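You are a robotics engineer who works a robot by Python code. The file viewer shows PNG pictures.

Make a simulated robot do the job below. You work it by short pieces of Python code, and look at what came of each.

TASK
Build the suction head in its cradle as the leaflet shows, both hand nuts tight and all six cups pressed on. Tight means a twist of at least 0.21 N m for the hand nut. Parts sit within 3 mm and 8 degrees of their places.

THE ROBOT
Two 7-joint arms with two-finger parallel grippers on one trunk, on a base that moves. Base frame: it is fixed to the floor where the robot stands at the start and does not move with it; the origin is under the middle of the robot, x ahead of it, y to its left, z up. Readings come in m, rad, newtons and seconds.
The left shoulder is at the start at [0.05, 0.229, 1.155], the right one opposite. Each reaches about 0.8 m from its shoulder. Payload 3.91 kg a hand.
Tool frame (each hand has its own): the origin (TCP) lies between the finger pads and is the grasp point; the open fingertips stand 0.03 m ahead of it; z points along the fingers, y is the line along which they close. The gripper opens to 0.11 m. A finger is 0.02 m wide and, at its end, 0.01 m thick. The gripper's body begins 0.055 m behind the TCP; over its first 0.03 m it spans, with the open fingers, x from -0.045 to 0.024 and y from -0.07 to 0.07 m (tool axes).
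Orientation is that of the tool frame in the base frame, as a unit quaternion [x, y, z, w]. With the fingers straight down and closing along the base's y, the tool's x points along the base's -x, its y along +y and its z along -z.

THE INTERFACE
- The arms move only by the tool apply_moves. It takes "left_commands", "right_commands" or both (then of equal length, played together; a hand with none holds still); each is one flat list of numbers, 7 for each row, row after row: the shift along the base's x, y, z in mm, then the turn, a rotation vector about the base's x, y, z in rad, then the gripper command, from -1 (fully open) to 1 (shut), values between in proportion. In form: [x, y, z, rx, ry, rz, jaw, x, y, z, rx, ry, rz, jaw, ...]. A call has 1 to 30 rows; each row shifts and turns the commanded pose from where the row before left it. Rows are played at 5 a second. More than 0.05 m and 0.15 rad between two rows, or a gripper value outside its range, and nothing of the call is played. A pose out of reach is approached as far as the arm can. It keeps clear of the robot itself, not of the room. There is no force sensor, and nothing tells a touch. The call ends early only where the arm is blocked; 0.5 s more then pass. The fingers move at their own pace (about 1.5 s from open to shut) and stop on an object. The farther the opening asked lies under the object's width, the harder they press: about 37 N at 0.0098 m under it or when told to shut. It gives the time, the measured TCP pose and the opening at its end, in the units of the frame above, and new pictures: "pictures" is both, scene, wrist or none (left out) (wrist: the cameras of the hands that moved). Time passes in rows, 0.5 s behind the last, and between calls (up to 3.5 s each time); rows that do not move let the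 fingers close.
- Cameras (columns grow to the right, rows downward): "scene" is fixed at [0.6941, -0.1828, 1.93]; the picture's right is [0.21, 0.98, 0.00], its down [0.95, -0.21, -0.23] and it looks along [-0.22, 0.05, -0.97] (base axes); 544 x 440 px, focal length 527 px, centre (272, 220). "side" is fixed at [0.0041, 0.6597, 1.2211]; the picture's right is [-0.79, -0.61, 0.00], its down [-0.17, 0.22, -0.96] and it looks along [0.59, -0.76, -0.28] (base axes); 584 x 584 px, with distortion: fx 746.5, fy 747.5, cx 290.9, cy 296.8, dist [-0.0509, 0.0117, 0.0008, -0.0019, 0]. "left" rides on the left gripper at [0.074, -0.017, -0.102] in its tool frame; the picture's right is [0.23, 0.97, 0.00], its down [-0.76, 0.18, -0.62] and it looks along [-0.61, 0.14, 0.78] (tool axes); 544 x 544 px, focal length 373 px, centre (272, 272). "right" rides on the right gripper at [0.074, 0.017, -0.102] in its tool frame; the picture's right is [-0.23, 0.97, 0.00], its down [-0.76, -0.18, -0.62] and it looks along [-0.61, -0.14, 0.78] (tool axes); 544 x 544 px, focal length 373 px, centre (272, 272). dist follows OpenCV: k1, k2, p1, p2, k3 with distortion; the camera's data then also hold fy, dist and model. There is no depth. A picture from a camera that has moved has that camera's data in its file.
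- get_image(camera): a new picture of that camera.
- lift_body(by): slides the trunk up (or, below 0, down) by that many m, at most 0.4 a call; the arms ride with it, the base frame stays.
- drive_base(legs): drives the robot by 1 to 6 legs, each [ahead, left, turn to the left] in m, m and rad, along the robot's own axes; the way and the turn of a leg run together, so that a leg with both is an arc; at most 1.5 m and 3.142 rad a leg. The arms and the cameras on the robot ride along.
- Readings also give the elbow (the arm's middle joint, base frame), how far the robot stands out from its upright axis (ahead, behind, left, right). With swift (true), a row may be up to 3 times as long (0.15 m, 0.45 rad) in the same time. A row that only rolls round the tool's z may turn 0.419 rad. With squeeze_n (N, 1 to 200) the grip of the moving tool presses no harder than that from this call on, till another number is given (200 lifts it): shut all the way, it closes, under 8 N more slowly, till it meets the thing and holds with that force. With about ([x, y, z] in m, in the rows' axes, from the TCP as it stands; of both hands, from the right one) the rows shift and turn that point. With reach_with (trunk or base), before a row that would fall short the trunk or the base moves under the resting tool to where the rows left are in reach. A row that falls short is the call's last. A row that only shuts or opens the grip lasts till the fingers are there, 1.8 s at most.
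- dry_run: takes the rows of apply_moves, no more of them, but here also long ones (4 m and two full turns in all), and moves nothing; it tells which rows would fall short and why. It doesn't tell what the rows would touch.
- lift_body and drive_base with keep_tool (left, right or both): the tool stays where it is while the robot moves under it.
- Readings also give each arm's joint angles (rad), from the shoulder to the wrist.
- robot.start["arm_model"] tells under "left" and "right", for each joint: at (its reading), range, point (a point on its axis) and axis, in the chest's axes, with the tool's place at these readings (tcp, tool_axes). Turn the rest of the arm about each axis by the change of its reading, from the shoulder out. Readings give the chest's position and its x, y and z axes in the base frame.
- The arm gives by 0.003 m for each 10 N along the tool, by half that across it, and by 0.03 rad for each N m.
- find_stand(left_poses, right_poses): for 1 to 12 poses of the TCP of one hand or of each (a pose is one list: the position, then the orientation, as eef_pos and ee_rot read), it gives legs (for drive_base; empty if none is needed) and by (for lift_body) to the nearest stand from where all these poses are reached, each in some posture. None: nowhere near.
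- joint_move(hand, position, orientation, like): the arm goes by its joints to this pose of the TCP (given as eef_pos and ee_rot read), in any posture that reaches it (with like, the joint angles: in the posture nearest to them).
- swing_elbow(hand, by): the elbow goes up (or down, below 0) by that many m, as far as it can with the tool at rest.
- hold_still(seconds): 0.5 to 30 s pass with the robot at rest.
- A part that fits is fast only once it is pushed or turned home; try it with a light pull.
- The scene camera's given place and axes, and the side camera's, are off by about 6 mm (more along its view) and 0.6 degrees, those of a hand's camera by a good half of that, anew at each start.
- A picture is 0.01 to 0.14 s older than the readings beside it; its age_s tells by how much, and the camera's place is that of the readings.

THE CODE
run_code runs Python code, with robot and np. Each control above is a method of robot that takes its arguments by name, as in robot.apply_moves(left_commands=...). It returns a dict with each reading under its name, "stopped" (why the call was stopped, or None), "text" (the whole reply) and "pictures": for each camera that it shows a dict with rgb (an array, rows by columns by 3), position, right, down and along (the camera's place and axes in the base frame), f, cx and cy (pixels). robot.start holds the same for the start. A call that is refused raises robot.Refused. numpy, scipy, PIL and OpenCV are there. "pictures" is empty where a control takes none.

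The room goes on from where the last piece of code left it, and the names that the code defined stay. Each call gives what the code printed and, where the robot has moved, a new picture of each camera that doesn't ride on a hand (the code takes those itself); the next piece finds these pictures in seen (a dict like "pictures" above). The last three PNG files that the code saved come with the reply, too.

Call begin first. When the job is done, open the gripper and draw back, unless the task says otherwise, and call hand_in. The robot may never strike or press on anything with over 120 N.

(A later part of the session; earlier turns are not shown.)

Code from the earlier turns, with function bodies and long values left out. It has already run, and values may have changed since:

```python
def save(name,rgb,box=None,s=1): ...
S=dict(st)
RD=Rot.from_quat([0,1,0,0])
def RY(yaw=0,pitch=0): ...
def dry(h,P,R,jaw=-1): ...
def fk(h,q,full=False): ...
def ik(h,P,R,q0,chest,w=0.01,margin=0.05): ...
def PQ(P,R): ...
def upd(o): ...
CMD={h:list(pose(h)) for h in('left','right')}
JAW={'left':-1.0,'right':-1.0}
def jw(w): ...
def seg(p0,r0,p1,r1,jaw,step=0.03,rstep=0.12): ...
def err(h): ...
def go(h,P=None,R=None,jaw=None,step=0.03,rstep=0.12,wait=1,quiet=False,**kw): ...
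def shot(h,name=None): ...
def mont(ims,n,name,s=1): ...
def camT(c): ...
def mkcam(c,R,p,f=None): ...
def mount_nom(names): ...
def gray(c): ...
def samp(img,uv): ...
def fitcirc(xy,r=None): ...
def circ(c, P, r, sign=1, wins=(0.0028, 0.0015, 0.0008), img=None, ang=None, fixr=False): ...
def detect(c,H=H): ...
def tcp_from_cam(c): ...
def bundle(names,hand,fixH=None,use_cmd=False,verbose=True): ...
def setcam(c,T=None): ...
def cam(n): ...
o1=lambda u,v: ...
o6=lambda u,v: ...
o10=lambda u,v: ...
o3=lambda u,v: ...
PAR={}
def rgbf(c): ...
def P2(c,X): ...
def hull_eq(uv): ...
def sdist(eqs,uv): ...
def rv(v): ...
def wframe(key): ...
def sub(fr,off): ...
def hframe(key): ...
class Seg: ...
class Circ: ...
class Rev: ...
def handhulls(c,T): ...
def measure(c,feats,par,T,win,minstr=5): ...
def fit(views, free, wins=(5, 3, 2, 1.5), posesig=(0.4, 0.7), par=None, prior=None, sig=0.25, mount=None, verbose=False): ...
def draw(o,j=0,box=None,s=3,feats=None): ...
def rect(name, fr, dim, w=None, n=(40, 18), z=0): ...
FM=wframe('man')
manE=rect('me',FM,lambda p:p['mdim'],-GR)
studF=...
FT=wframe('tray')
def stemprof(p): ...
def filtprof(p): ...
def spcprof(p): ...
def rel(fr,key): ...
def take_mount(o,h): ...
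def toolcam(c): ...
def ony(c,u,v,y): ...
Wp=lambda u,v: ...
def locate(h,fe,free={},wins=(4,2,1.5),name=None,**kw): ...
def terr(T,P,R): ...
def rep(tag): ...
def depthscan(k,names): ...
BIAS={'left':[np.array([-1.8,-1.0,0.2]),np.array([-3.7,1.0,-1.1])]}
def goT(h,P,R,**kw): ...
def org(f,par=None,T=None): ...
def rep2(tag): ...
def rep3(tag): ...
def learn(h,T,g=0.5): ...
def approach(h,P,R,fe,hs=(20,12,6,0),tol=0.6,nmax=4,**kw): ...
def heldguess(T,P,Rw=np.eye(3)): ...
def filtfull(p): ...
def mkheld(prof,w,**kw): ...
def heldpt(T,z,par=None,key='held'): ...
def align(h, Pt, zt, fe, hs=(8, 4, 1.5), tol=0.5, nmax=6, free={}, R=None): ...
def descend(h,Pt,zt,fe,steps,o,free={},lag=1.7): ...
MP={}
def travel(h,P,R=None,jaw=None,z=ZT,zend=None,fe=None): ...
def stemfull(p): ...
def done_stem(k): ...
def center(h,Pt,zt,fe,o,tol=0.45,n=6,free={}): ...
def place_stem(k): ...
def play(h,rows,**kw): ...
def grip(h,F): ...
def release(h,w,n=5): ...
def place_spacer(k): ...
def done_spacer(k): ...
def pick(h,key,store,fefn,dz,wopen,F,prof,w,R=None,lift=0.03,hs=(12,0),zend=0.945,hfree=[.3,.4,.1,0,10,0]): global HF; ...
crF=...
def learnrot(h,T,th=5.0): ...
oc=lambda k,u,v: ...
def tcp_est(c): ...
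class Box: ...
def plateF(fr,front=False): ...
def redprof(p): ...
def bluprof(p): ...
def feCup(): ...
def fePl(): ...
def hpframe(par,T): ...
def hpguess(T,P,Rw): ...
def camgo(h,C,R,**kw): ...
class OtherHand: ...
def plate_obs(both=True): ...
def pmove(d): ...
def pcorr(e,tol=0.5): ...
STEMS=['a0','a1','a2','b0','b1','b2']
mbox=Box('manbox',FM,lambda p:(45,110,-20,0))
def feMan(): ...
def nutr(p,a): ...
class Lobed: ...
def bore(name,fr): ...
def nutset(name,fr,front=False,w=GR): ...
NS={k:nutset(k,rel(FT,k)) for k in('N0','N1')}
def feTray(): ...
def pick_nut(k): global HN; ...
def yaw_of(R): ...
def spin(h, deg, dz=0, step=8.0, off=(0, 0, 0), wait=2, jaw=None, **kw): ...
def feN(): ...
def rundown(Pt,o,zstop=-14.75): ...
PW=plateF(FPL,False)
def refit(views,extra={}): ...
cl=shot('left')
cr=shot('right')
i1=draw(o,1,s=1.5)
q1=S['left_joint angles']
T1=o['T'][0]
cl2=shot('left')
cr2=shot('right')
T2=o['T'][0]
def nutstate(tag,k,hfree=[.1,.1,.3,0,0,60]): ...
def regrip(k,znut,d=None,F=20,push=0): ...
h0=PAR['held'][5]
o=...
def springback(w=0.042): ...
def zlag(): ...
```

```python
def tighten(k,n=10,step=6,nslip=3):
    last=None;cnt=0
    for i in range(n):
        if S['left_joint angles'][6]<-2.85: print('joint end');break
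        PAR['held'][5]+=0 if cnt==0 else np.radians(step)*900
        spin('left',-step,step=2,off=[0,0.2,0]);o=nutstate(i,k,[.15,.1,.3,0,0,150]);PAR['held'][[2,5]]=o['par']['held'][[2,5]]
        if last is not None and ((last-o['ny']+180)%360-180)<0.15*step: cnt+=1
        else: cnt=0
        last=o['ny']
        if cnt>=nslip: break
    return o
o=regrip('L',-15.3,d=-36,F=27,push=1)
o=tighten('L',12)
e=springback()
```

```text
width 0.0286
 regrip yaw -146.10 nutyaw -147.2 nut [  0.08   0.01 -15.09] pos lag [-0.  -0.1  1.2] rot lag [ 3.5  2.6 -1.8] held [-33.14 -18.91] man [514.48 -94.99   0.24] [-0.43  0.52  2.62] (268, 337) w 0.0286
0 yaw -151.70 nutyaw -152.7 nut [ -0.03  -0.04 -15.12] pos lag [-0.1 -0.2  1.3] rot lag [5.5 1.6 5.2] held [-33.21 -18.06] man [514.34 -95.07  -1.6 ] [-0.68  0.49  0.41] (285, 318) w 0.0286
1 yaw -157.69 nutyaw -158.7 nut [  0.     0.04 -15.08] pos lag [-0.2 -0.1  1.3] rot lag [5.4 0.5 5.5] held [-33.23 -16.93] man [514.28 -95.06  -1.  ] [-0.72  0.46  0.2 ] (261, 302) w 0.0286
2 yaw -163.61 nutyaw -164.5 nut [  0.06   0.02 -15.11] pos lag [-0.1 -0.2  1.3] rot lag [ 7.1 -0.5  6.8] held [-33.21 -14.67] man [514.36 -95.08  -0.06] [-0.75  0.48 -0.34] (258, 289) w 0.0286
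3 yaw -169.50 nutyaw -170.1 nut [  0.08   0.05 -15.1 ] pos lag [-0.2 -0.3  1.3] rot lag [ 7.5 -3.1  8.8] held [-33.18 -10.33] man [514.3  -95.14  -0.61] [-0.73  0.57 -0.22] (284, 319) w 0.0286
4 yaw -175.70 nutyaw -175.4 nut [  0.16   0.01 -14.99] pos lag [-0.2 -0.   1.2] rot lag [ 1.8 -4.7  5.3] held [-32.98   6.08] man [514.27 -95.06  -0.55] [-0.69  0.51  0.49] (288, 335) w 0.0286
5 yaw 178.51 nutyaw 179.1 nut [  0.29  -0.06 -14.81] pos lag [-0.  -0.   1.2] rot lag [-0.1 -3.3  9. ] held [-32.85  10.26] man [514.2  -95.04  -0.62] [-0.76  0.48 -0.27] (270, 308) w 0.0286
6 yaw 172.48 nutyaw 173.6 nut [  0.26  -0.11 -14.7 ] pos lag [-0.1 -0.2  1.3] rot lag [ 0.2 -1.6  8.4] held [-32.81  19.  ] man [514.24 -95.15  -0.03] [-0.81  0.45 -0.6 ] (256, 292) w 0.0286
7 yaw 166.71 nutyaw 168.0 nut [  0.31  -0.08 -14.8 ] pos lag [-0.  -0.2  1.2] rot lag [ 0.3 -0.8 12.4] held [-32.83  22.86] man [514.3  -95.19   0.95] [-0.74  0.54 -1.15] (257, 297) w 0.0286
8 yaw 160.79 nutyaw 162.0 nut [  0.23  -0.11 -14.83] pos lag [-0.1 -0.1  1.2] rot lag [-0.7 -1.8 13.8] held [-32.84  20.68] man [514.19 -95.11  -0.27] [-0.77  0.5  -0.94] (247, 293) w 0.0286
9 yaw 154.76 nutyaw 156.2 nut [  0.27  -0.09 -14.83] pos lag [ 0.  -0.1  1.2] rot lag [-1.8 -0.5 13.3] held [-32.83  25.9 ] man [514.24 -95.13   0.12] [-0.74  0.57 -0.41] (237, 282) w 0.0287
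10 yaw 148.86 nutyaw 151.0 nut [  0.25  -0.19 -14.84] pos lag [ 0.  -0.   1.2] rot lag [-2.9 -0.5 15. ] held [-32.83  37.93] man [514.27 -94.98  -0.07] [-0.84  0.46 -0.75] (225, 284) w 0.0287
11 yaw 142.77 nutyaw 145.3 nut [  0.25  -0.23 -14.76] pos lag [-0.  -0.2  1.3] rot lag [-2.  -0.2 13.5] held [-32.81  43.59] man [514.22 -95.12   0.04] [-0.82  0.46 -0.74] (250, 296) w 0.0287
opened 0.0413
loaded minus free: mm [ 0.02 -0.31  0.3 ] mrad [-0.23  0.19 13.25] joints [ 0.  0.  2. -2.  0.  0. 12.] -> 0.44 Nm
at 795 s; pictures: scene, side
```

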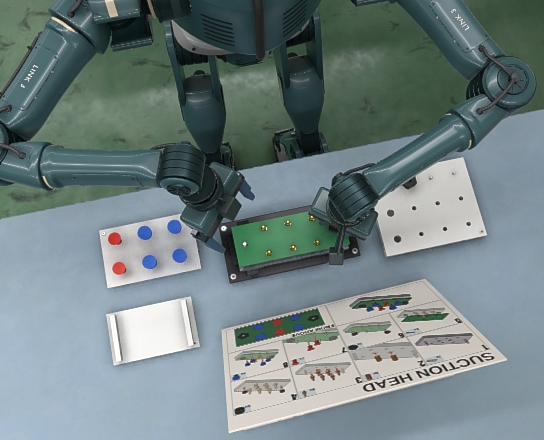

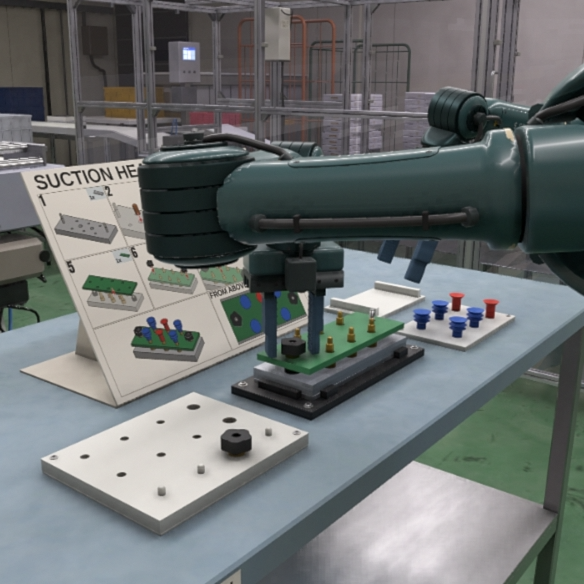

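```python
PAR['nL']=np.array([0,90,19.7,0,0,np.radians((145.3+36)%72-36)*1000])
go('left',CMD['left'][0]+[0,0,0.05],step=0.01,wait=0,quiet=True)
go('right',[0.45,-0.45,1.05],RY(0),quiet=True)
spin('left',-yaw_of(CMD['left'][1]));print(S['left_joint angles'])
NM={'L':nutset('nL',rel(FM,'nL'))}
def feMan(): return PW+manE+[mbox]+crF+[f for k,f in studF.items() if k not in NM]+list(MP.values())+sum(NM.values(),[])
go('left',[0.50,-0.06,0.995],RY(0),jaw=jw(0.09),wait=3,quiet=True);v1=shot('left')
go('left',[0.55,-0.06,0.995],RY(0,-15),wait=3,quiet=True);v2=shot('left')
go('left',[0.50,-0.06,1.0],RY(60),wait=3,quiet=True);v3=shot('left')
o=refit([(v,feN()) for v in(v1,v2,v3)],{'nL':[.3,.3,.5,5,5,50]});print(PAR['nL']);save('c.png',draw(o,0))
go('left',[0.47,0.05,1.0],RY(0),quiet=True)
def pick_nut(k):
    global HN
    P0,R0=rel(FT,k)(PAR);P=P0+[0,-0.0002,0.0335]
    travel('left',P,jaw=jw(0.042),zend=0.945,fe=feTray())
    approach('left',P,RY(0),feTray(),hs=(20,10,0))
    grip('left',30)
    o=locate('left',feTray(),{k:[.6,.6,.05,0,0,40]});i1=draw(o,box=(170,110,370,330),s=4);print('in tray',o['par'][k].round(2))
    P0,R0=rel(FT,k)(o['par']);PAR['held']=heldguess(o['T'][0],P0,R0);print('guess',PAR['held'].round(2))
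    del NS[k]
    go('left',CMD['left'][0]+[0,0,0.02],step=0.004,wait=2,quiet=True)
    HN=nutset('held',hframe('held'),True)
    o=locate('left',feTray()+HN,{'held':[.3,.3,.1,4,2,30]},wins=(3,2,1.5));print('held',o['par']['held'].round(2),o['sd']['held'].round(2),'width',S['left_gripper_width'])
    PAR['held']=o['par']['held']
    return o,[i1,draw(o,box=(170,110,370,330),s=4)]
o,ims=pick_nut('N1')
Ps=org(studF['R'])
travel('left',Ps,zend=0.975,fe=feN()+HN)
j7=S['left_joint angles'][6];Y0=float(np.floor(np.degrees(2.83-j7)/5)*5);print('start yaw',Y0,S['left_joint angles'])
spin('left',Y0);print(S['left_joint angles'])
o=locate('left',feN()+HN,wins=(5,3,1.5));learn('left',o['T'][0],0.85);learnrot('left',o['T'][0]);print(terr(o['T'][0],*CMD['left']),o['n'])
Pt=Ps+[0,0,0.035];fe=feN()+HN
o=align('left',Pt,0,fe,hs=(9,4,1.5),tol=0.5,R=RY(Y0))
o,ok=descend('left',Pt,0,fe,[-0.5,-2.5,-5,-8,-10,-11.5,-12.5,-13.5],o,lag=1.6)
mont(ims,2,'a.png',0.6);save('b.png',draw(o,s=2))
```

```text
[1.559, 0.501, -1.51, 1.716, -1.571, 1.625, -1.927]
man [514.24 -94.83 882.31   0.     0.    -0.93] plr [-0.79  0.33 19.83  0.    0.    0.12] [[-25.1, -48.4], [-25.0, -0.0], [-24.9, 47.6], [25.0, -47.6], [25.1, -0.5], [24.9, 47.6]] [(500, 546), (420, 493), (448, 484)]
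[ 0.0005 89.866  19.802   0.3013 -1.2391 15.1165]
travel bias [-2.57  0.39  7.07] [0. 0. 0.] (267, 275) [-0.4  0.4  0.2 -0.3  0.2  1. ]
 dz 20 err [ 0.68 -1.01 -0.54] [-1.2 -0.5 -2.1] (215, 224)
 dz 10 err [-0.05 -0.79  0.84] [-1.4 -1.4 -1.3] (198, 209)
 dz 0 err [-0.51  0.17 -0.13] [-0.4 -1.2 -2. ] (196, 207)
width 0.0299
in tray [ -54.89  -24.7    -0.      0.      0.   -313.44]
guess [   0.46    0.18  -33.29   -0.16    0.94 -312.23]
held [   0.38    0.17  -33.28    0.12    0.73 -312.34] [0.06 0.06 0.09 3.8  1.97 6.59] width 0.0299
travel bias [-1.05 -0.14  7.32] [0. 0. 0.] (363, 412) [ 0.5  0.1 -0.4  1.4 -0.   0.1]
start yaw 265.0 [1.559, -0.058, -1.531, 1.251, -1.595, 1.604, -1.833]
[1.541, -0.058, -1.51, 1.253, -1.616, 1.623, 2.791]
(array([-2.1342, -0.16  ,  5.6796]), array([-0.5081,  2.5238, -4.0602])) [(246, 317)]
 hover 9 tip [-0.5   0.47  9.1 ] rot [ 0.6  1.5 -6.6] (209, 271) 
 hover 4 tip [0.35 0.13 4.55] rot [ 1.7  4.  -6.1] (193, 257) 
 hover 1.5 tip [ 0.28 -0.21  2.08] rot [ 2.5  2.1 -5.9] (187, 249) 
 down -0.5 tip [-0.17  0.31 -0.49] rot [ 1.   2.3 -5.9] (176, 244) 
 down -2.5 tip [-0.24  0.28 -2.54] rot [ 0.9  2.3 -6.2] (169, 235) 
 down -5 tip [-0.15  0.33 -5.28] rot [ 0.8  1.7 -5.5] (160, 228) 
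 down -8 tip [-0.04  0.54 -7.88] rot [ 1.4  2.1 -6.7] (151, 220) 
 down -10 tip [ -0.05  -0.19 -10.43] rot [ 1.1  0.2 -6.4] (148, 211) 
 down -11.5 tip [ -0.05  -0.21 -10.45] rot [ 1.1  0.  -6.3] (143, 215) 
 down -12.5 tip [ -0.04  -0.14 -10.45] rot [ 1.   0.  -6.3] (146, 212) 
 LAG
at 839 s; pictures: scene, side, c.png, a.png, b.png
```

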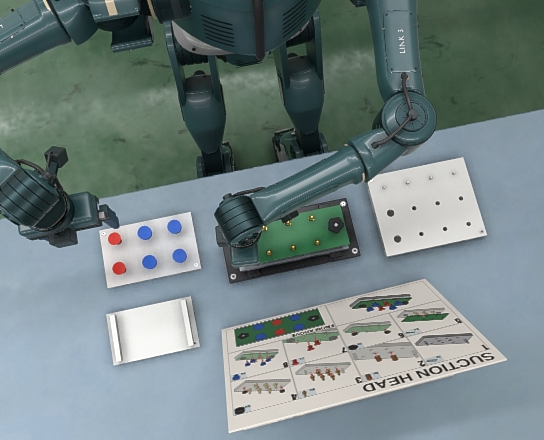

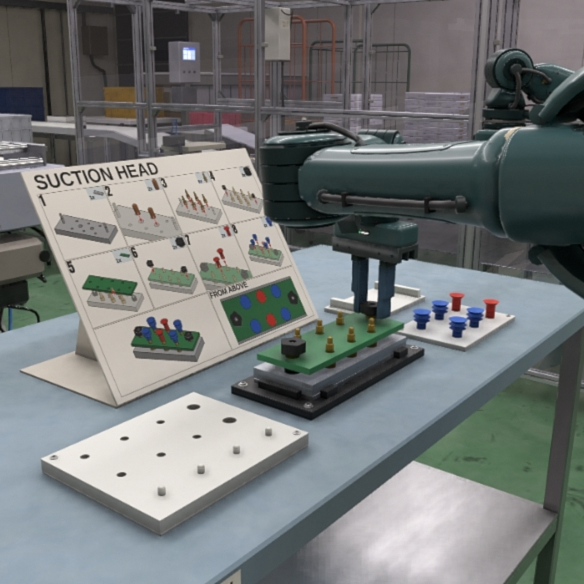

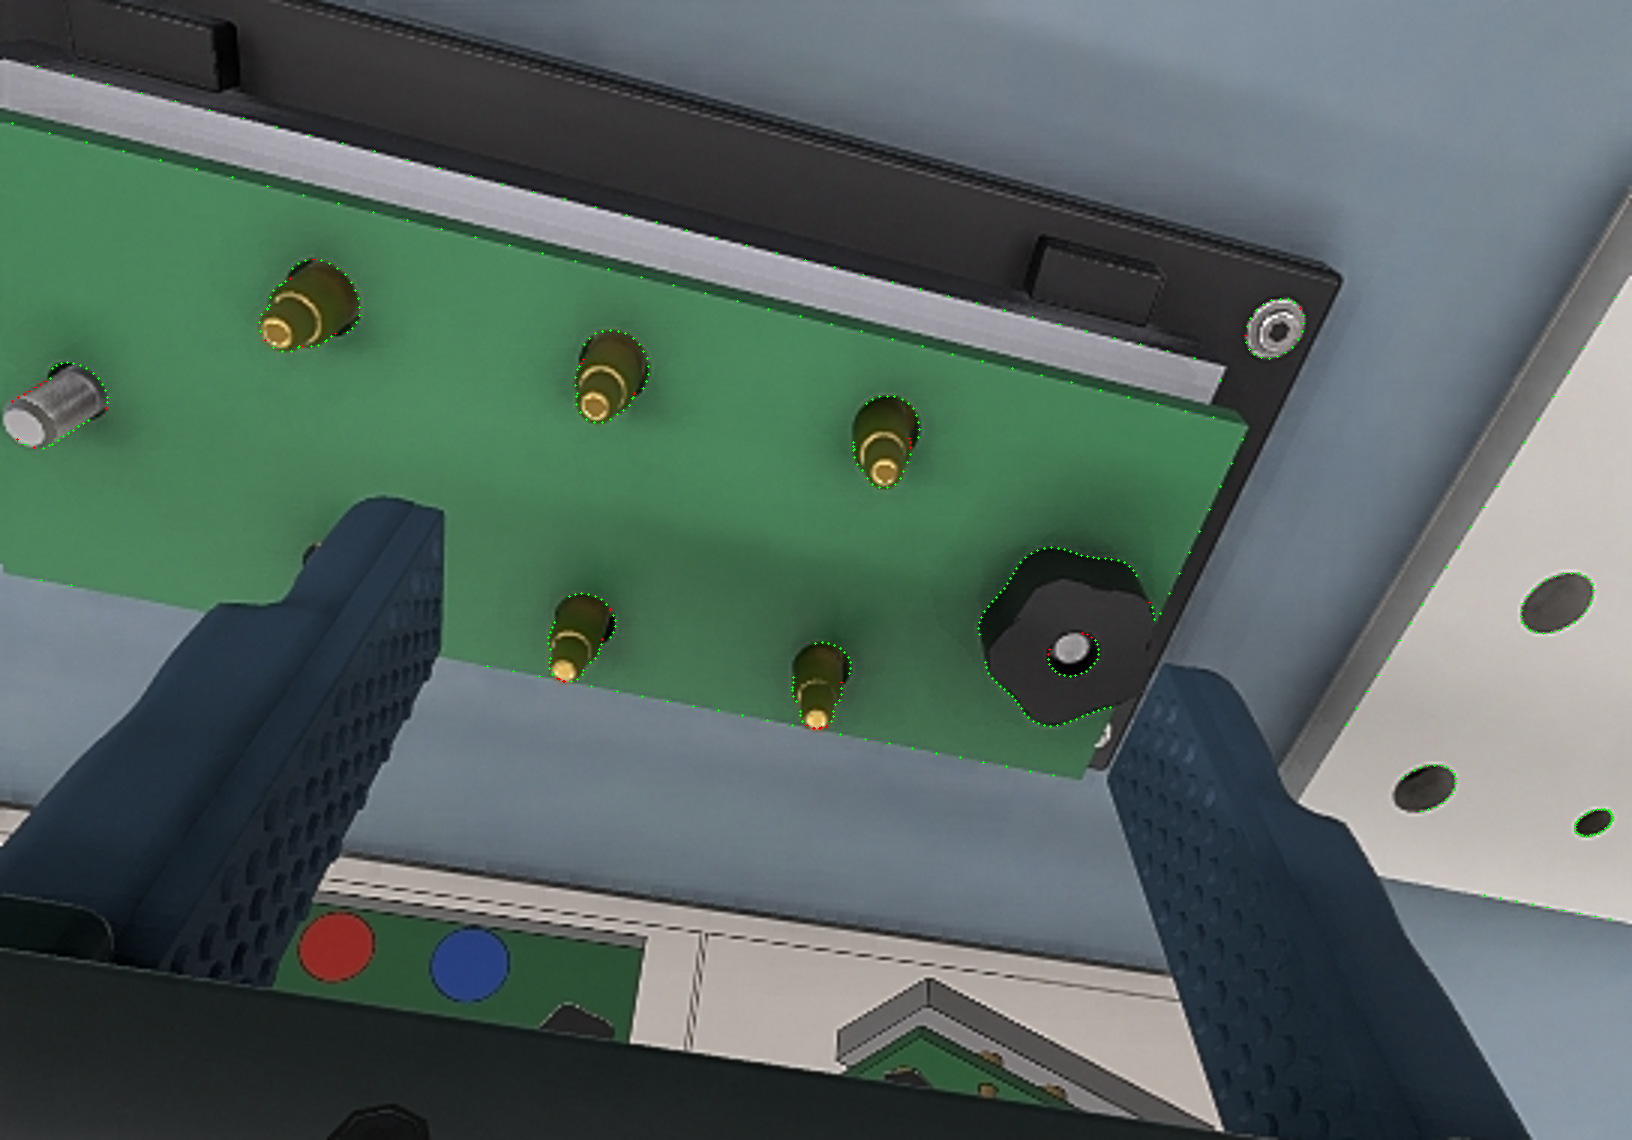

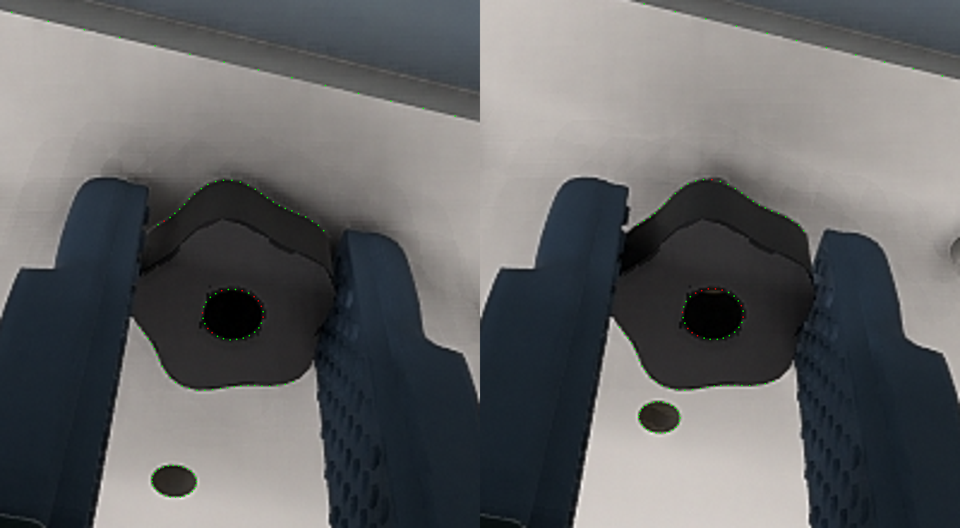

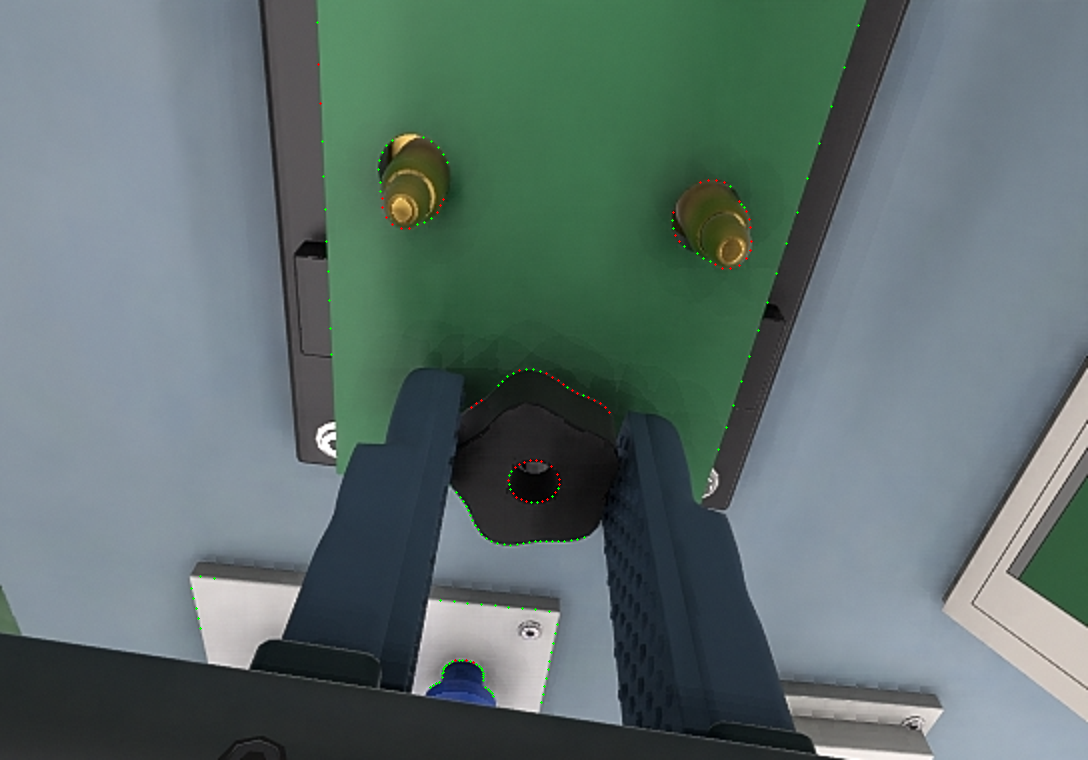

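```python
studF['R'].use=False
tot=0
for stroke in range(4):
    if stroke: o=regrip('R',-10.45-1.25*tot/360,F=25,push=1)
    for i in range(3):
        d=min(108,np.degrees(S['left_joint angles'][6]+2.90))
        spin('left',-d,dz=-1.25*d/360,step=7,off=PAR['held'][:3]);tot+=d
        o=nutstate('%d'%tot,'R');slip=o['par']['held'][5]-PAR['held'][5];PAR['held'][[2,5]]=o['par']['held'][[2,5]]
        assert o['rl']<12 and abs(slip)<50
save('a.png',draw(o,s=2))
```

```text
108 yaw 157.06 nutyaw 139.5 nut [  0.08  -0.11 -10.65] pos lag [-0.3  0.1  2.7] rot lag [-2.1 -6.6  1.1] held [ -33.13 -306.14] man [514.23 -94.7   -2.78] [-0.71  0.35 -0.01] (300, 373) w 0.0299
216 yaw 48.97 nutyaw 31.2 nut [ -0.06  -0.05 -10.92] pos lag [0.  0.1 2.8] rot lag [-7.9  3.3 -0.5] held [ -33.18 -310.27] man [514.23 -94.92  -1.04] [-0.79  0.41 -0.31] (237, 260) w 0.0299
324 yaw -59.13 nutyaw -76.6 nut [  0.07  -0.15 -11.71] pos lag [-0.1 -0.2  2.4] rot lag [ 2.7  3.1 -2.2] held [ -33.15 -304.89] man [514.12 -94.8   -1.55] [-1.05  0.35 -2.23] (261, 331) w 0.0299
opened 0.0415
width 0.0297
 regrip yaw -94.82 nutyaw -76.9 nut [ -0.05   0.   -10.77] pos lag [-0.1  0.3  1. ] rot lag [0.4 1.9 3.2] held [-32.33 312.29] man [514.13 -94.08  -0.22] [-0.83  0.29  0.62] (146, 201) w 0.0297
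432 yaw 156.88 nutyaw 174.6 nut [  0.43  -0.23 -11.24] pos lag [ 0.1 -0.6  1. ] rot lag [ 2.  -0.4 -2.1] held [-32.35 309.99] man [514.02 -94.59  -1.44] [-0.72  0.27 -0.19] (274, 353) w 0.0297
540 yaw 49.02 nutyaw 67.5 nut [ -0.14  -0.42 -11.41] pos lag [-0.3 -0.8  1.2] rot lag [-3.1 -0.1  0.4] held [-32.4  322.31] man [514.17 -94.84  -0.28] [-0.82  0.44  0.46] (219, 268) w 0.0297
648 yaw -58.98 nutyaw -40.9 nut [ -0.12   0.   -12.32] pos lag [-0.2 -0.2  0.6] rot lag [1.5 2.  0.4] held [-32.33 315.84] man [514.16 -94.54  -0.79] [-1.03  0.22 -2.52] (244, 324) w 0.0297
opened 0.0418
width 0.0298
 regrip yaw -95.13 nutyaw -112.9 nut [  0.05  -0.03 -11.86] pos lag [-0.2  0.5  1.5] rot lag [ 3.9 -1.8 -2.2] held [ -32.74 -310.86] man [514.33 -94.07  -2.07] [-0.76  0.26  0.34] (141, 198) w 0.0298
756 yaw 156.54 nutyaw 138.9 nut [  0.29  -0.23 -12.47] pos lag [-0.1  0.   1.2] rot lag [-2.  -3.2 -8.1] held [ -32.73 -307.12] man [514.21 -94.56  -2.45] [-0.67  0.27  0.02] (280, 358) w 0.0298
864 yaw 48.58 nutyaw 30.5 nut [ -0.12  -0.28 -12.8 ] pos lag [-0.3 -0.4  1.3] rot lag [-0.7  1.1 -7.3] held [ -32.78 -315.05] man [514.17 -94.91  -0.18] [-0.78  0.4   0.01] (218, 259) w 0.0298
972 yaw -59.18 nutyaw -76.8 nut [ -0.12  -0.02 -13.31] pos lag [-0.3  0.3  1.1] rot lag [ 2.7  1.  -3.1] held [ -32.73 -307.89] man [514.29 -94.38  -2.24] [-0.98  0.34 -3.04] (235, 333) w 0.0298
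opened 0.0414
width 0.0297
 regrip yaw -94.92 nutyaw -77.7 nut [  0.1    0.07 -13.01] pos lag [-0.2 -0.2  0.9] rot lag [ 2.3 -0.5  1.3] held [-32.2  300.88] man [514.17 -94.34  -1.72] [-0.71  0.23  0.68] (133, 190) w 0.0297
1080 yaw 157.12 nutyaw 174.6 nut [  0.48  -0.27 -13.4 ] pos lag [-0.1 -0.6  0.9] rot lag [ 0.2 -2.6  2.2] held [-32.23 304.29] man [513.93 -94.45  -1.62] [-0.69  0.27 -0.38] (269, 341) w 0.0297
1188 yaw 48.58 nutyaw 66.5 nut [ -0.19  -0.4  -13.82] pos lag [-0.3 -1.   0.9] rot lag [-2.6  5.  -7.4] held [-32.29 312.17] man [514.21 -94.91  -1.27] [-0.78  0.47  0.41] (218, 263) w 0.0297
1296 yaw -59.17 nutyaw -41.4 nut [ -0.17   0.09 -14.35] pos lag [-0.3 -0.2  0.7] rot lag [ 3.3  3.  -3. ] held [-32.23 310.57] man [514.25 -94.47  -2.44] [-0.99  0.3  -2.92] (235, 315) w 0.0297
at 928 s; pictures: scene, side, a.png
```

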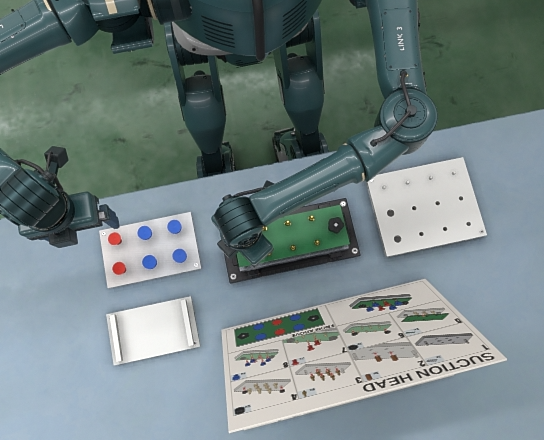

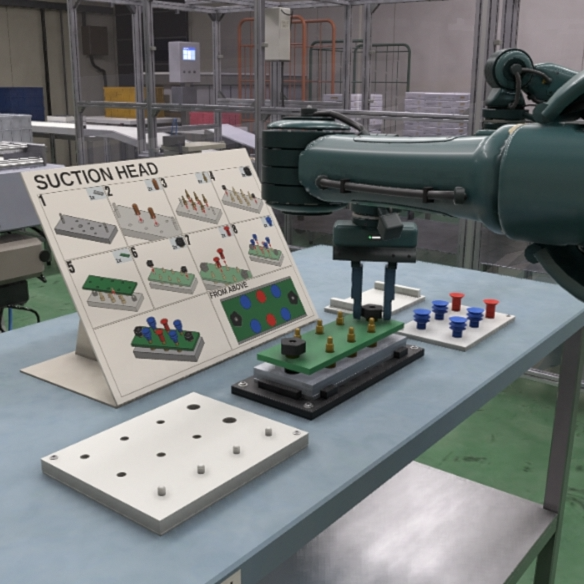

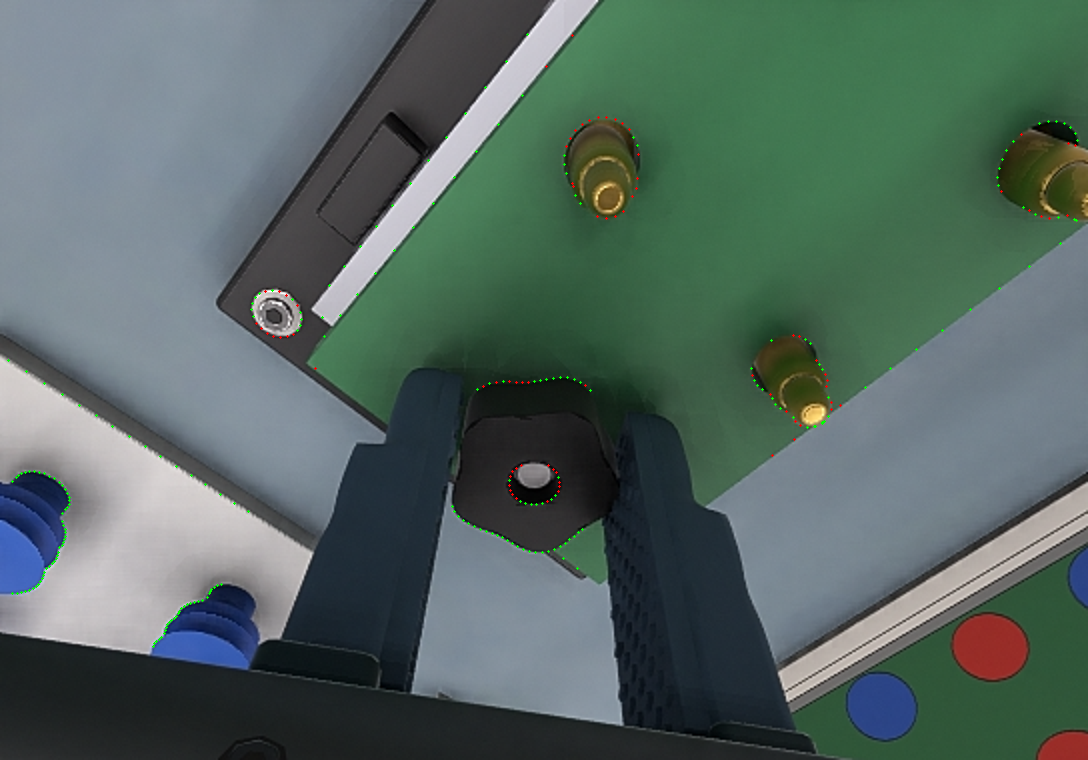

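```python
def feN(): return feMan()
o=regrip('R',-14.7,d=305.8,F=27,push=1)
r0=[]
for i in range(40):
    d=12 if i<8 else 6
    if S['left_joint angles'][6]-np.radians(d)<-2.9: print('joint end');break
    spin('left',-d,dz=-1.25*d/360*0.7,step=3,off=[0,0.2,0]);o=nutstate(i,'R',[.15,.1,.3,0,0,150]);PAR['held'][[2,5]]=o['par']['held'][[2,5]]
    r0.append(o['rl'])
    if len(r0)>6 and np.mean(r0[-3:])-np.mean(r0[:6])>11.5: break
    if abs(PAR['held'][5])>150: print('slip');break
```

```text
opened 0.0422
width 0.0288
 regrip yaw -113.35 nutyaw -112.6 nut [  0.04  -0.08 -14.33] pos lag [0.2 0.1 1. ] rot lag [ 3.6 -0.1 -2.6] held [-32.69  13.03] man [514.3  -94.44  -1.16] [-0.75  0.26  0.27] (106, 165) w 0.0288
0 yaw -125.00 nutyaw -124.5 nut [  0.07   0.03 -14.32] pos lag [0.1 0.  1.1] rot lag [ 2.4 -1.1  3.5] held [-32.74   7.97] man [514.2  -94.71  -0.94] [-0.78  0.32 -0.03] (130, 177) w 0.0288
1 yaw -137.30 nutyaw -136.9 nut [  0.11   0.09 -14.32] pos lag [-0.   0.1  1.1] rot lag [ 1.2 -2.6 -1.8] held [-32.74   6.44] man [514.2  -94.71  -1.61] [-0.8   0.34  0.15] (135, 184) w 0.0288
2 yaw -149.22 nutyaw -148.6 nut [  0.16  -0.02 -14.47] pos lag [-0. -0.  1.] rot lag [ 2.  -3.5 -0.4] held [-32.75  11.24] man [514.18 -94.7   -2.03] [-0.71  0.31  0.43] (137, 200) w 0.0288
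3 yaw -160.95 nutyaw -160.7 nut [  0.25   0.   -14.4 ] pos lag [ 0.  -0.   1.1] rot lag [ 0.6 -3.3  4.3] held [-32.75   4.37] man [514.13 -94.79  -2.34] [-0.81  0.3   0.07] (154, 208) w 0.0288
4 yaw -173.25 nutyaw -172.9 nut [  0.32  -0.   -14.36] pos lag [ 0.  -0.2  1.1] rot lag [ 0.9 -3.3 -0.9] held [-32.73   6.55] man [514.12 -94.93  -2.69] [-0.81  0.34  0.06] (157, 203) w 0.0288
5 yaw 174.77 nutyaw 175.1 nut [  0.36  -0.15 -14.3 ] pos lag [ 0.  -0.2  1.2] rot lag [-0.4 -3.1 -0.6] held [-32.71   6.03] man [514.07 -94.75  -2.73] [-0.77  0.31 -0.44] (167, 203) w 0.0288
6 yaw 163.11 nutyaw 163.5 nut [  0.41  -0.21 -14.43] pos lag [-0.1 -0.3  1.1] rot lag [-1.  -3.5  5.4] held [-32.71   6.07] man [513.92 -94.84  -2.22] [-0.72  0.31  0.09] (165, 208) w 0.0288
7 yaw 150.61 nutyaw 151.0 nut [  0.24  -0.26 -14.61] pos lag [ 0.  -0.2  1. ] rot lag [-1.5 -2.5 -3.4] held [-32.72   6.86] man [514.36 -94.71  -3.8 ] [-0.7   0.21  0.  ] (156, 205) w 0.0288
8 yaw 144.96 nutyaw 145.3 nut [  0.23  -0.15 -14.72] pos lag [ 0.1 -0.2  0.9] rot lag [-2.1 -1.6  2.8] held [-32.72   5.91] man [514.16 -94.89  -1.66] [-0.63 -0.04  0.57] (156, 218) w 0.0288
9 yaw 138.78 nutyaw 139.1 nut [  0.22  -0.16 -14.73] pos lag [-0.  -0.2  0.8] rot lag [-3.1 -2.3 -0.3] held [-32.71   6.13] man [514.14 -94.91  -1.93] [-0.66 -0.35 -0.51] (164, 224) w 0.0288
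10 yaw 132.93 nutyaw 133.3 nut [  0.16  -0.2  -14.74] pos lag [-0.2 -0.3  0.8] rot lag [-2.9 -3.4  2.3] held [-32.71   6.77] man [514.1  -94.92  -1.81] [-0.01  0.28  4.71] (173, 237) w 0.0288
11 yaw 126.84 nutyaw 127.2 nut [  0.17  -0.23 -14.69] pos lag [-0.1 -0.3  0.9] rot lag [-3.6 -2.1  0.8] held [-32.72   6.52] man [514.08 -94.88  -1.78] [-0.7   0.4  -0.05] (214, 257) w 0.0288
12 yaw 120.87 nutyaw 121.2 nut [  0.13  -0.25 -14.69] pos lag [ 0.  -0.3  0.9] rot lag [-3.7 -1.2  1.3] held [-32.72   5.58] man [514.36 -94.91  -3.01] [-0.77  0.39  0.02] (191, 239) w 0.0288
13 yaw 115.04 nutyaw 115.6 nut [  0.1   -0.27 -14.66] pos lag [-0.  -0.5  1. ] rot lag [-2.9 -1.   4.1] held [-32.73   9.43] man [514.15 -94.99  -1.14] [-0.87  0.37  0.41] (200, 239) w 0.0288
14 yaw 108.94 nutyaw 109.6 nut [  0.08  -0.29 -14.67] pos lag [-0.  -0.4  1. ] rot lag [-3.7 -0.8  2.4] held [-32.73  11.14] man [514.29 -94.96  -2.58] [-0.8   0.36  0.23] (187, 228) w 0.0288
15 yaw 103.02 nutyaw 103.7 nut [  0.02  -0.25 -14.8 ] pos lag [-0.2 -0.4  0.9] rot lag [-3.7 -1.   3.9] held [-32.75  11.53] man [514.14 -94.99  -1.4 ] [-0.79  0.37 -0.01] (157, 196) w 0.0288
16 yaw 96.83 nutyaw 97.3 nut [  0.02  -0.31 -14.76] pos lag [-0.1 -0.5  1. ] rot lag [-3.8  0.4  0.4] held [-32.75   9.14] man [514.23 -94.99  -1.8 ] [-0.8   0.32 -0.14] (135, 174) w 0.0288
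17 yaw 90.98 nutyaw 91.5 nut [  0.02  -0.32 -14.72] pos lag [-0.1 -0.4  1. ] rot lag [-4.9  0.3  3.1] held [-32.76   8.28] man [514.22 -94.89  -2.23] [-0.8   0.35  0.03] (131, 165) w 0.0288
18 yaw 84.95 nutyaw 85.4 nut [ -0.11  -0.42 -14.49] pos lag [-0.2 -0.5  1.3] rot lag [-4.7  0.9  2.5] held [-32.75   7.38] man [514.25 -94.91  -2.  ] [-0.83  0.32 -0.31] (117, 153) w 0.0288
19 yaw 78.95 nutyaw 79.4 nut [ -0.15  -0.4  -14.52] pos lag [-0.2 -0.4  1.2] rot lag [-5.6  0.8  2.6] held [-32.75   8.48] man [514.24 -94.91  -1.65] [-0.84  0.36 -0.5 ] (125, 162) w 0.0288
20 yaw 73.07 nutyaw 73.6 nut [ -0.02  -0.32 -14.76] pos lag [-0.3 -0.3  1. ] rot lag [-5.1  1.4  4.8] held [-32.76   9.58] man [514.07 -94.9   -1.55] [-0.77  0.32  0.29] (134, 174) w 0.0288
21 yaw 67.33 nutyaw 68.0 nut [  0.06  -0.27 -14.94] pos lag [-0.2 -0.3  0.9] rot lag [-4.   2.8  9.2] held [-32.76  11.59] man [514.08 -94.92  -2.05] [-0.85  0.23 -0.44] (151, 194) w 0.0288
22 yaw 61.05 nutyaw 61.6 nut [ -0.08  -0.28 -14.79] pos lag [-0.3 -0.3  1. ] rot lag [-4.9  3.2  4.3] held [-32.76   9.25] man [514.17 -94.9   -2.77] [-0.75  0.36  0.03] (162, 201) w 0.0288
23 yaw 55.30 nutyaw 55.9 nut [ -0.1   -0.29 -14.8 ] pos lag [-0.3 -0.4  1. ] rot lag [-3.1  4.1  8.7] held [-32.77  10.71] man [513.99 -94.93  -0.73] [-0.78  0.36 -0.12] (185, 217) w 0.0288
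24 yaw 49.25 nutyaw 49.8 nut [ -0.07  -0.31 -14.78] pos lag [-0.3 -0.4  1. ] rot lag [-3.6  3.4  7.8] held [-32.75   9.72] man [513.92 -94.99  -0.48] [-0.81  0.36  0.04] (218, 259) w 0.0288
25 yaw 43.24 nutyaw 43.7 nut [ -0.13  -0.24 -15.02] pos lag [-0.2 -0.3  0.8] rot lag [-2.8  3.8  7.7] held [-32.74   8.77] man [514.22 -94.95  -2.36] [-0.92  0.3  -0.3 ] (251, 299) w 0.0288
26 yaw 37.30 nutyaw 37.9 nut [ -0.15  -0.23 -14.96] pos lag [-0.3 -0.2  0.9] rot lag [-3.5  4.4  8.7] held [-32.74   9.91] man [514.11 -94.88  -1.65] [-1.19  0.37 -0.56] (271, 345) w 0.0288
27 yaw 31.25 nutyaw 32.0 nut [ -0.14  -0.23 -14.91] pos lag [-0.1 -0.3  1. ] rot lag [-1.3  5.7  7.9] held [-32.75  13.04] man [514.24 -94.91  -2.22] [-1.51  0.36 -0.47] (258, 328) w 0.0288
28 yaw 25.29 nutyaw 26.4 nut [ -0.13  -0.16 -14.97] pos lag [-0.2 -0.3  0.9] rot lag [-0.9  3.9  8.5] held [-32.74  19.16] man [514.31 -94.92  -2.54] [-1.81  0.39 -0.76] (242, 300) w 0.0288
29 yaw 19.33 nutyaw 20.5 nut [ -0.14  -0.18 -14.95] pos lag [-0.3 -0.3  1. ] rot lag [0.7 4.1 9.3] held [-32.75  19.69] man [514.21 -94.9   -2.52] [-0.78  0.34 -0.57] (261, 288) w 0.0288
30 yaw 13.47 nutyaw 14.8 nut [ -0.16  -0.09 -14.99] pos lag [-0.3 -0.2  0.9] rot lag [ 0.4  2.3 11.6] held [-32.74  22.63] man [514.25 -94.92  -2.57] [-0.87 -0.06  0.33] (256, 303) w 0.0288
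31 yaw 7.49 nutyaw 9.0 nut [ -0.17  -0.15 -14.96] pos lag [-0.1 -0.3  1. ] rot lag [ 1.1  5.5 12.1] held [-32.76  26.91] man [514.27 -94.94  -2.34] [-0.87  0.14  0.9 ] (279, 320) w 0.0288
32 yaw 1.17 nutyaw 3.3 nut [ -0.2   -0.22 -14.98] pos lag [-0.1 -0.2  1. ] rot lag [1.6 2.5 6.5] held [-32.81  37.67] man [514.31 -94.79  -2.11] [-0.89  0.19 -0.52] (260, 297) w 0.0288
33 yaw -4.43 nutyaw -1.8 nut [ -0.18  -0.23 -14.89] pos lag [ 0.1 -0.2  1.2] rot lag [-0.2  6.5 13.4] held [-32.85  46.61] man [514.31 -94.75  -1.7 ] [-0.85  0.27  0.03] (236, 268) w 0.0289
34 yaw -10.42 nutyaw -7.5 nut [ -0.15  -0.23 -14.93] pos lag [-0.  -0.1  1.2] rot lag [-2.   0.6 13.6] held [-32.89  51.36] man [514.4  -94.76  -2.33] [-0.85  0.28 -0.95] (224, 256) w 0.0289
35 yaw -16.36 nutyaw -13.4 nut [ -0.08  -0.2  -15.  ] pos lag [-0.1 -0.2  1.1] rot lag [ 0.5 -0.4 14.6] held [-32.9   52.27] man [514.25 -94.76  -1.94] [-0.78  0.3  -1.  ] (220, 249) w 0.0289
at 978 s; pictures: scene, side
```

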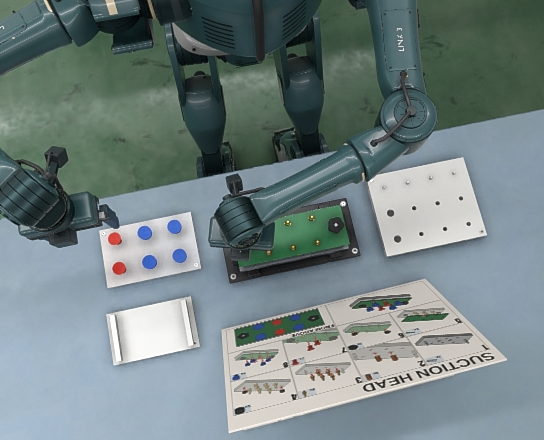

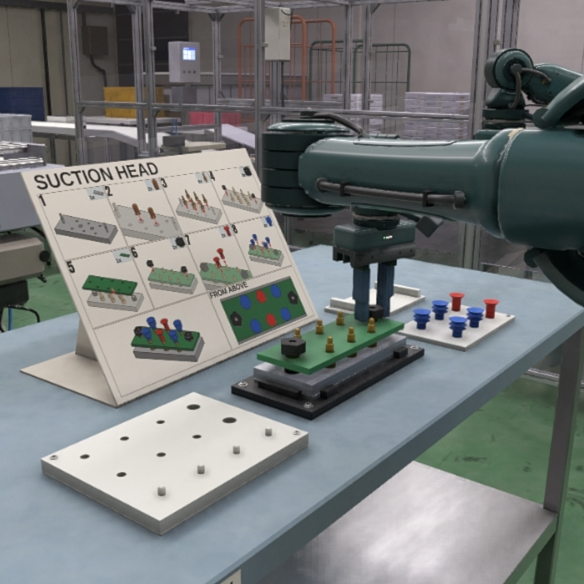

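```python
e=springback()
PAR['nR']=np.array([0,-90,19.8,0,0,np.radians(-13.4)*1000]);
go('left',CMD['left'][0]+[0,0,0.05],step=0.01,wait=0,quiet=True)
NM['R']=nutset('nR',rel(FM,'nR'))
go('left',[0.50,-0.10,1.0],RY(0),jaw=jw(0.11),wait=3,quiet=True);v1=shot('left')
go('left',[0.55,-0.10,0.995],RY(0,-15),wait=3,quiet=True);v2=shot('left')
go('left',[0.47,-0.10,0.99],RY(0,18),wait=3,quiet=True);v3=shot('left')
o=refit([(v,feN()) for v in(v1,v2,v3)],{'nL':[.3,.3,.5,5,5,50],'nR':[.3,.3,.5,5,5,50]});print(PAR['nL'],PAR['nR']);save('a.png',draw(o,1))
# recheck left nut
go('left',[0.514,-0.005,0.99],RY(0),jaw=jw(0.042),wait=2,quiet=True)
nl=NM.pop('L');PAR['held']=np.array([0,0.2,-33.1,0,0,PAR['nL'][5]])
o=regrip('L',-15.2,d=np.degrees(PAR['nL'][5]/1000),F=27,push=1)
for i in range(3):
    spin('left',-2,step=1,off=[0,0.2,0]);o=nutstate(i,'L',[.15,.1,.3,0,0,150]);PAR['held'][[2,5]]=o['par']['held'][[2,5]]
e=springback();NM['L']=nl
PAR['nL'][5]=np.radians(o['ny'])*1000
go('left',CMD['left'][0]+[0,0,0.06],step=0.01,wait=0,quiet=True)
```

```text
opened 0.0418
loaded minus free: mm [-0.02  0.01  0.05] mrad [-0.29 -0.79 12.31] joints [ 0.  0.  0.  0.  0.  0. 10.] -> 0.41 Nm
man [514.31 -94.96 882.31   0.     0.    -2.15] plr [-0.8   0.39 19.76  0.    0.   -1.14] [[-25.2, -48.4], [-24.6, 0.1], [-25.0, 47.5], [24.9, -47.6], [25.1, -0.5], [24.9, 47.6]] [(452, 495), (438, 505), (475, 506)]
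[-0.0346 89.9007 19.744   1.8487 -1.5379 16.9336] [  -0.0228  -90.1238   19.6584    1.2395   -0.6764 -236.244 ]
width 0.0288
 regrip yaw 1.13 nutyaw 0.2 nut [  0.02  -0.03 -15.07] pos lag [ 0.2 -0.1  0.6] rot lag [-2.7  4.6  2.7] held [-32.57 -16.93] man [514.43 -94.97  -1.73] [-0.79  0.41 -1.19] (206, 246) w 0.0288
0 yaw -0.46 nutyaw 0.1 nut [  0.05  -0.09 -15.18] pos lag [ 0.3 -0.   0.5] rot lag [-3.5  4.1 10. ] held [-32.62  10.47] man [514.29 -95.    -2.76] [-0.82  0.41 -1.32] (217, 253) w 0.0288
1 yaw -2.29 nutyaw -1.0 nut [  0.09  -0.05 -15.27] pos lag [ 0.4 -0.1  0.6] rot lag [-2.   3.3 13. ] held [-32.72  22.79] man [514.39 -95.02  -2.64] [-0.81  0.45 -0.9 ] (211, 250) w 0.0288
2 yaw -4.19 nutyaw -2.5 nut [  0.17  -0.12 -15.35] pos lag [ 0.5 -0.1  0.5] rot lag [-3.5  4.1 14.6] held [-32.77  28.82] man [514.29 -95.    -3.5 ] [-0.79  0.41 -1.11] (213, 251) w 0.0288
opened 0.0416
loaded minus free: mm [0.05 0.03 0.92] mrad [-1.77  0.81 11.75] joints [ 0.  0.  2.  0.  2.  1. 11.] -> 0.39 Nm
at 999 s; pictures: scene, side, a.png
```

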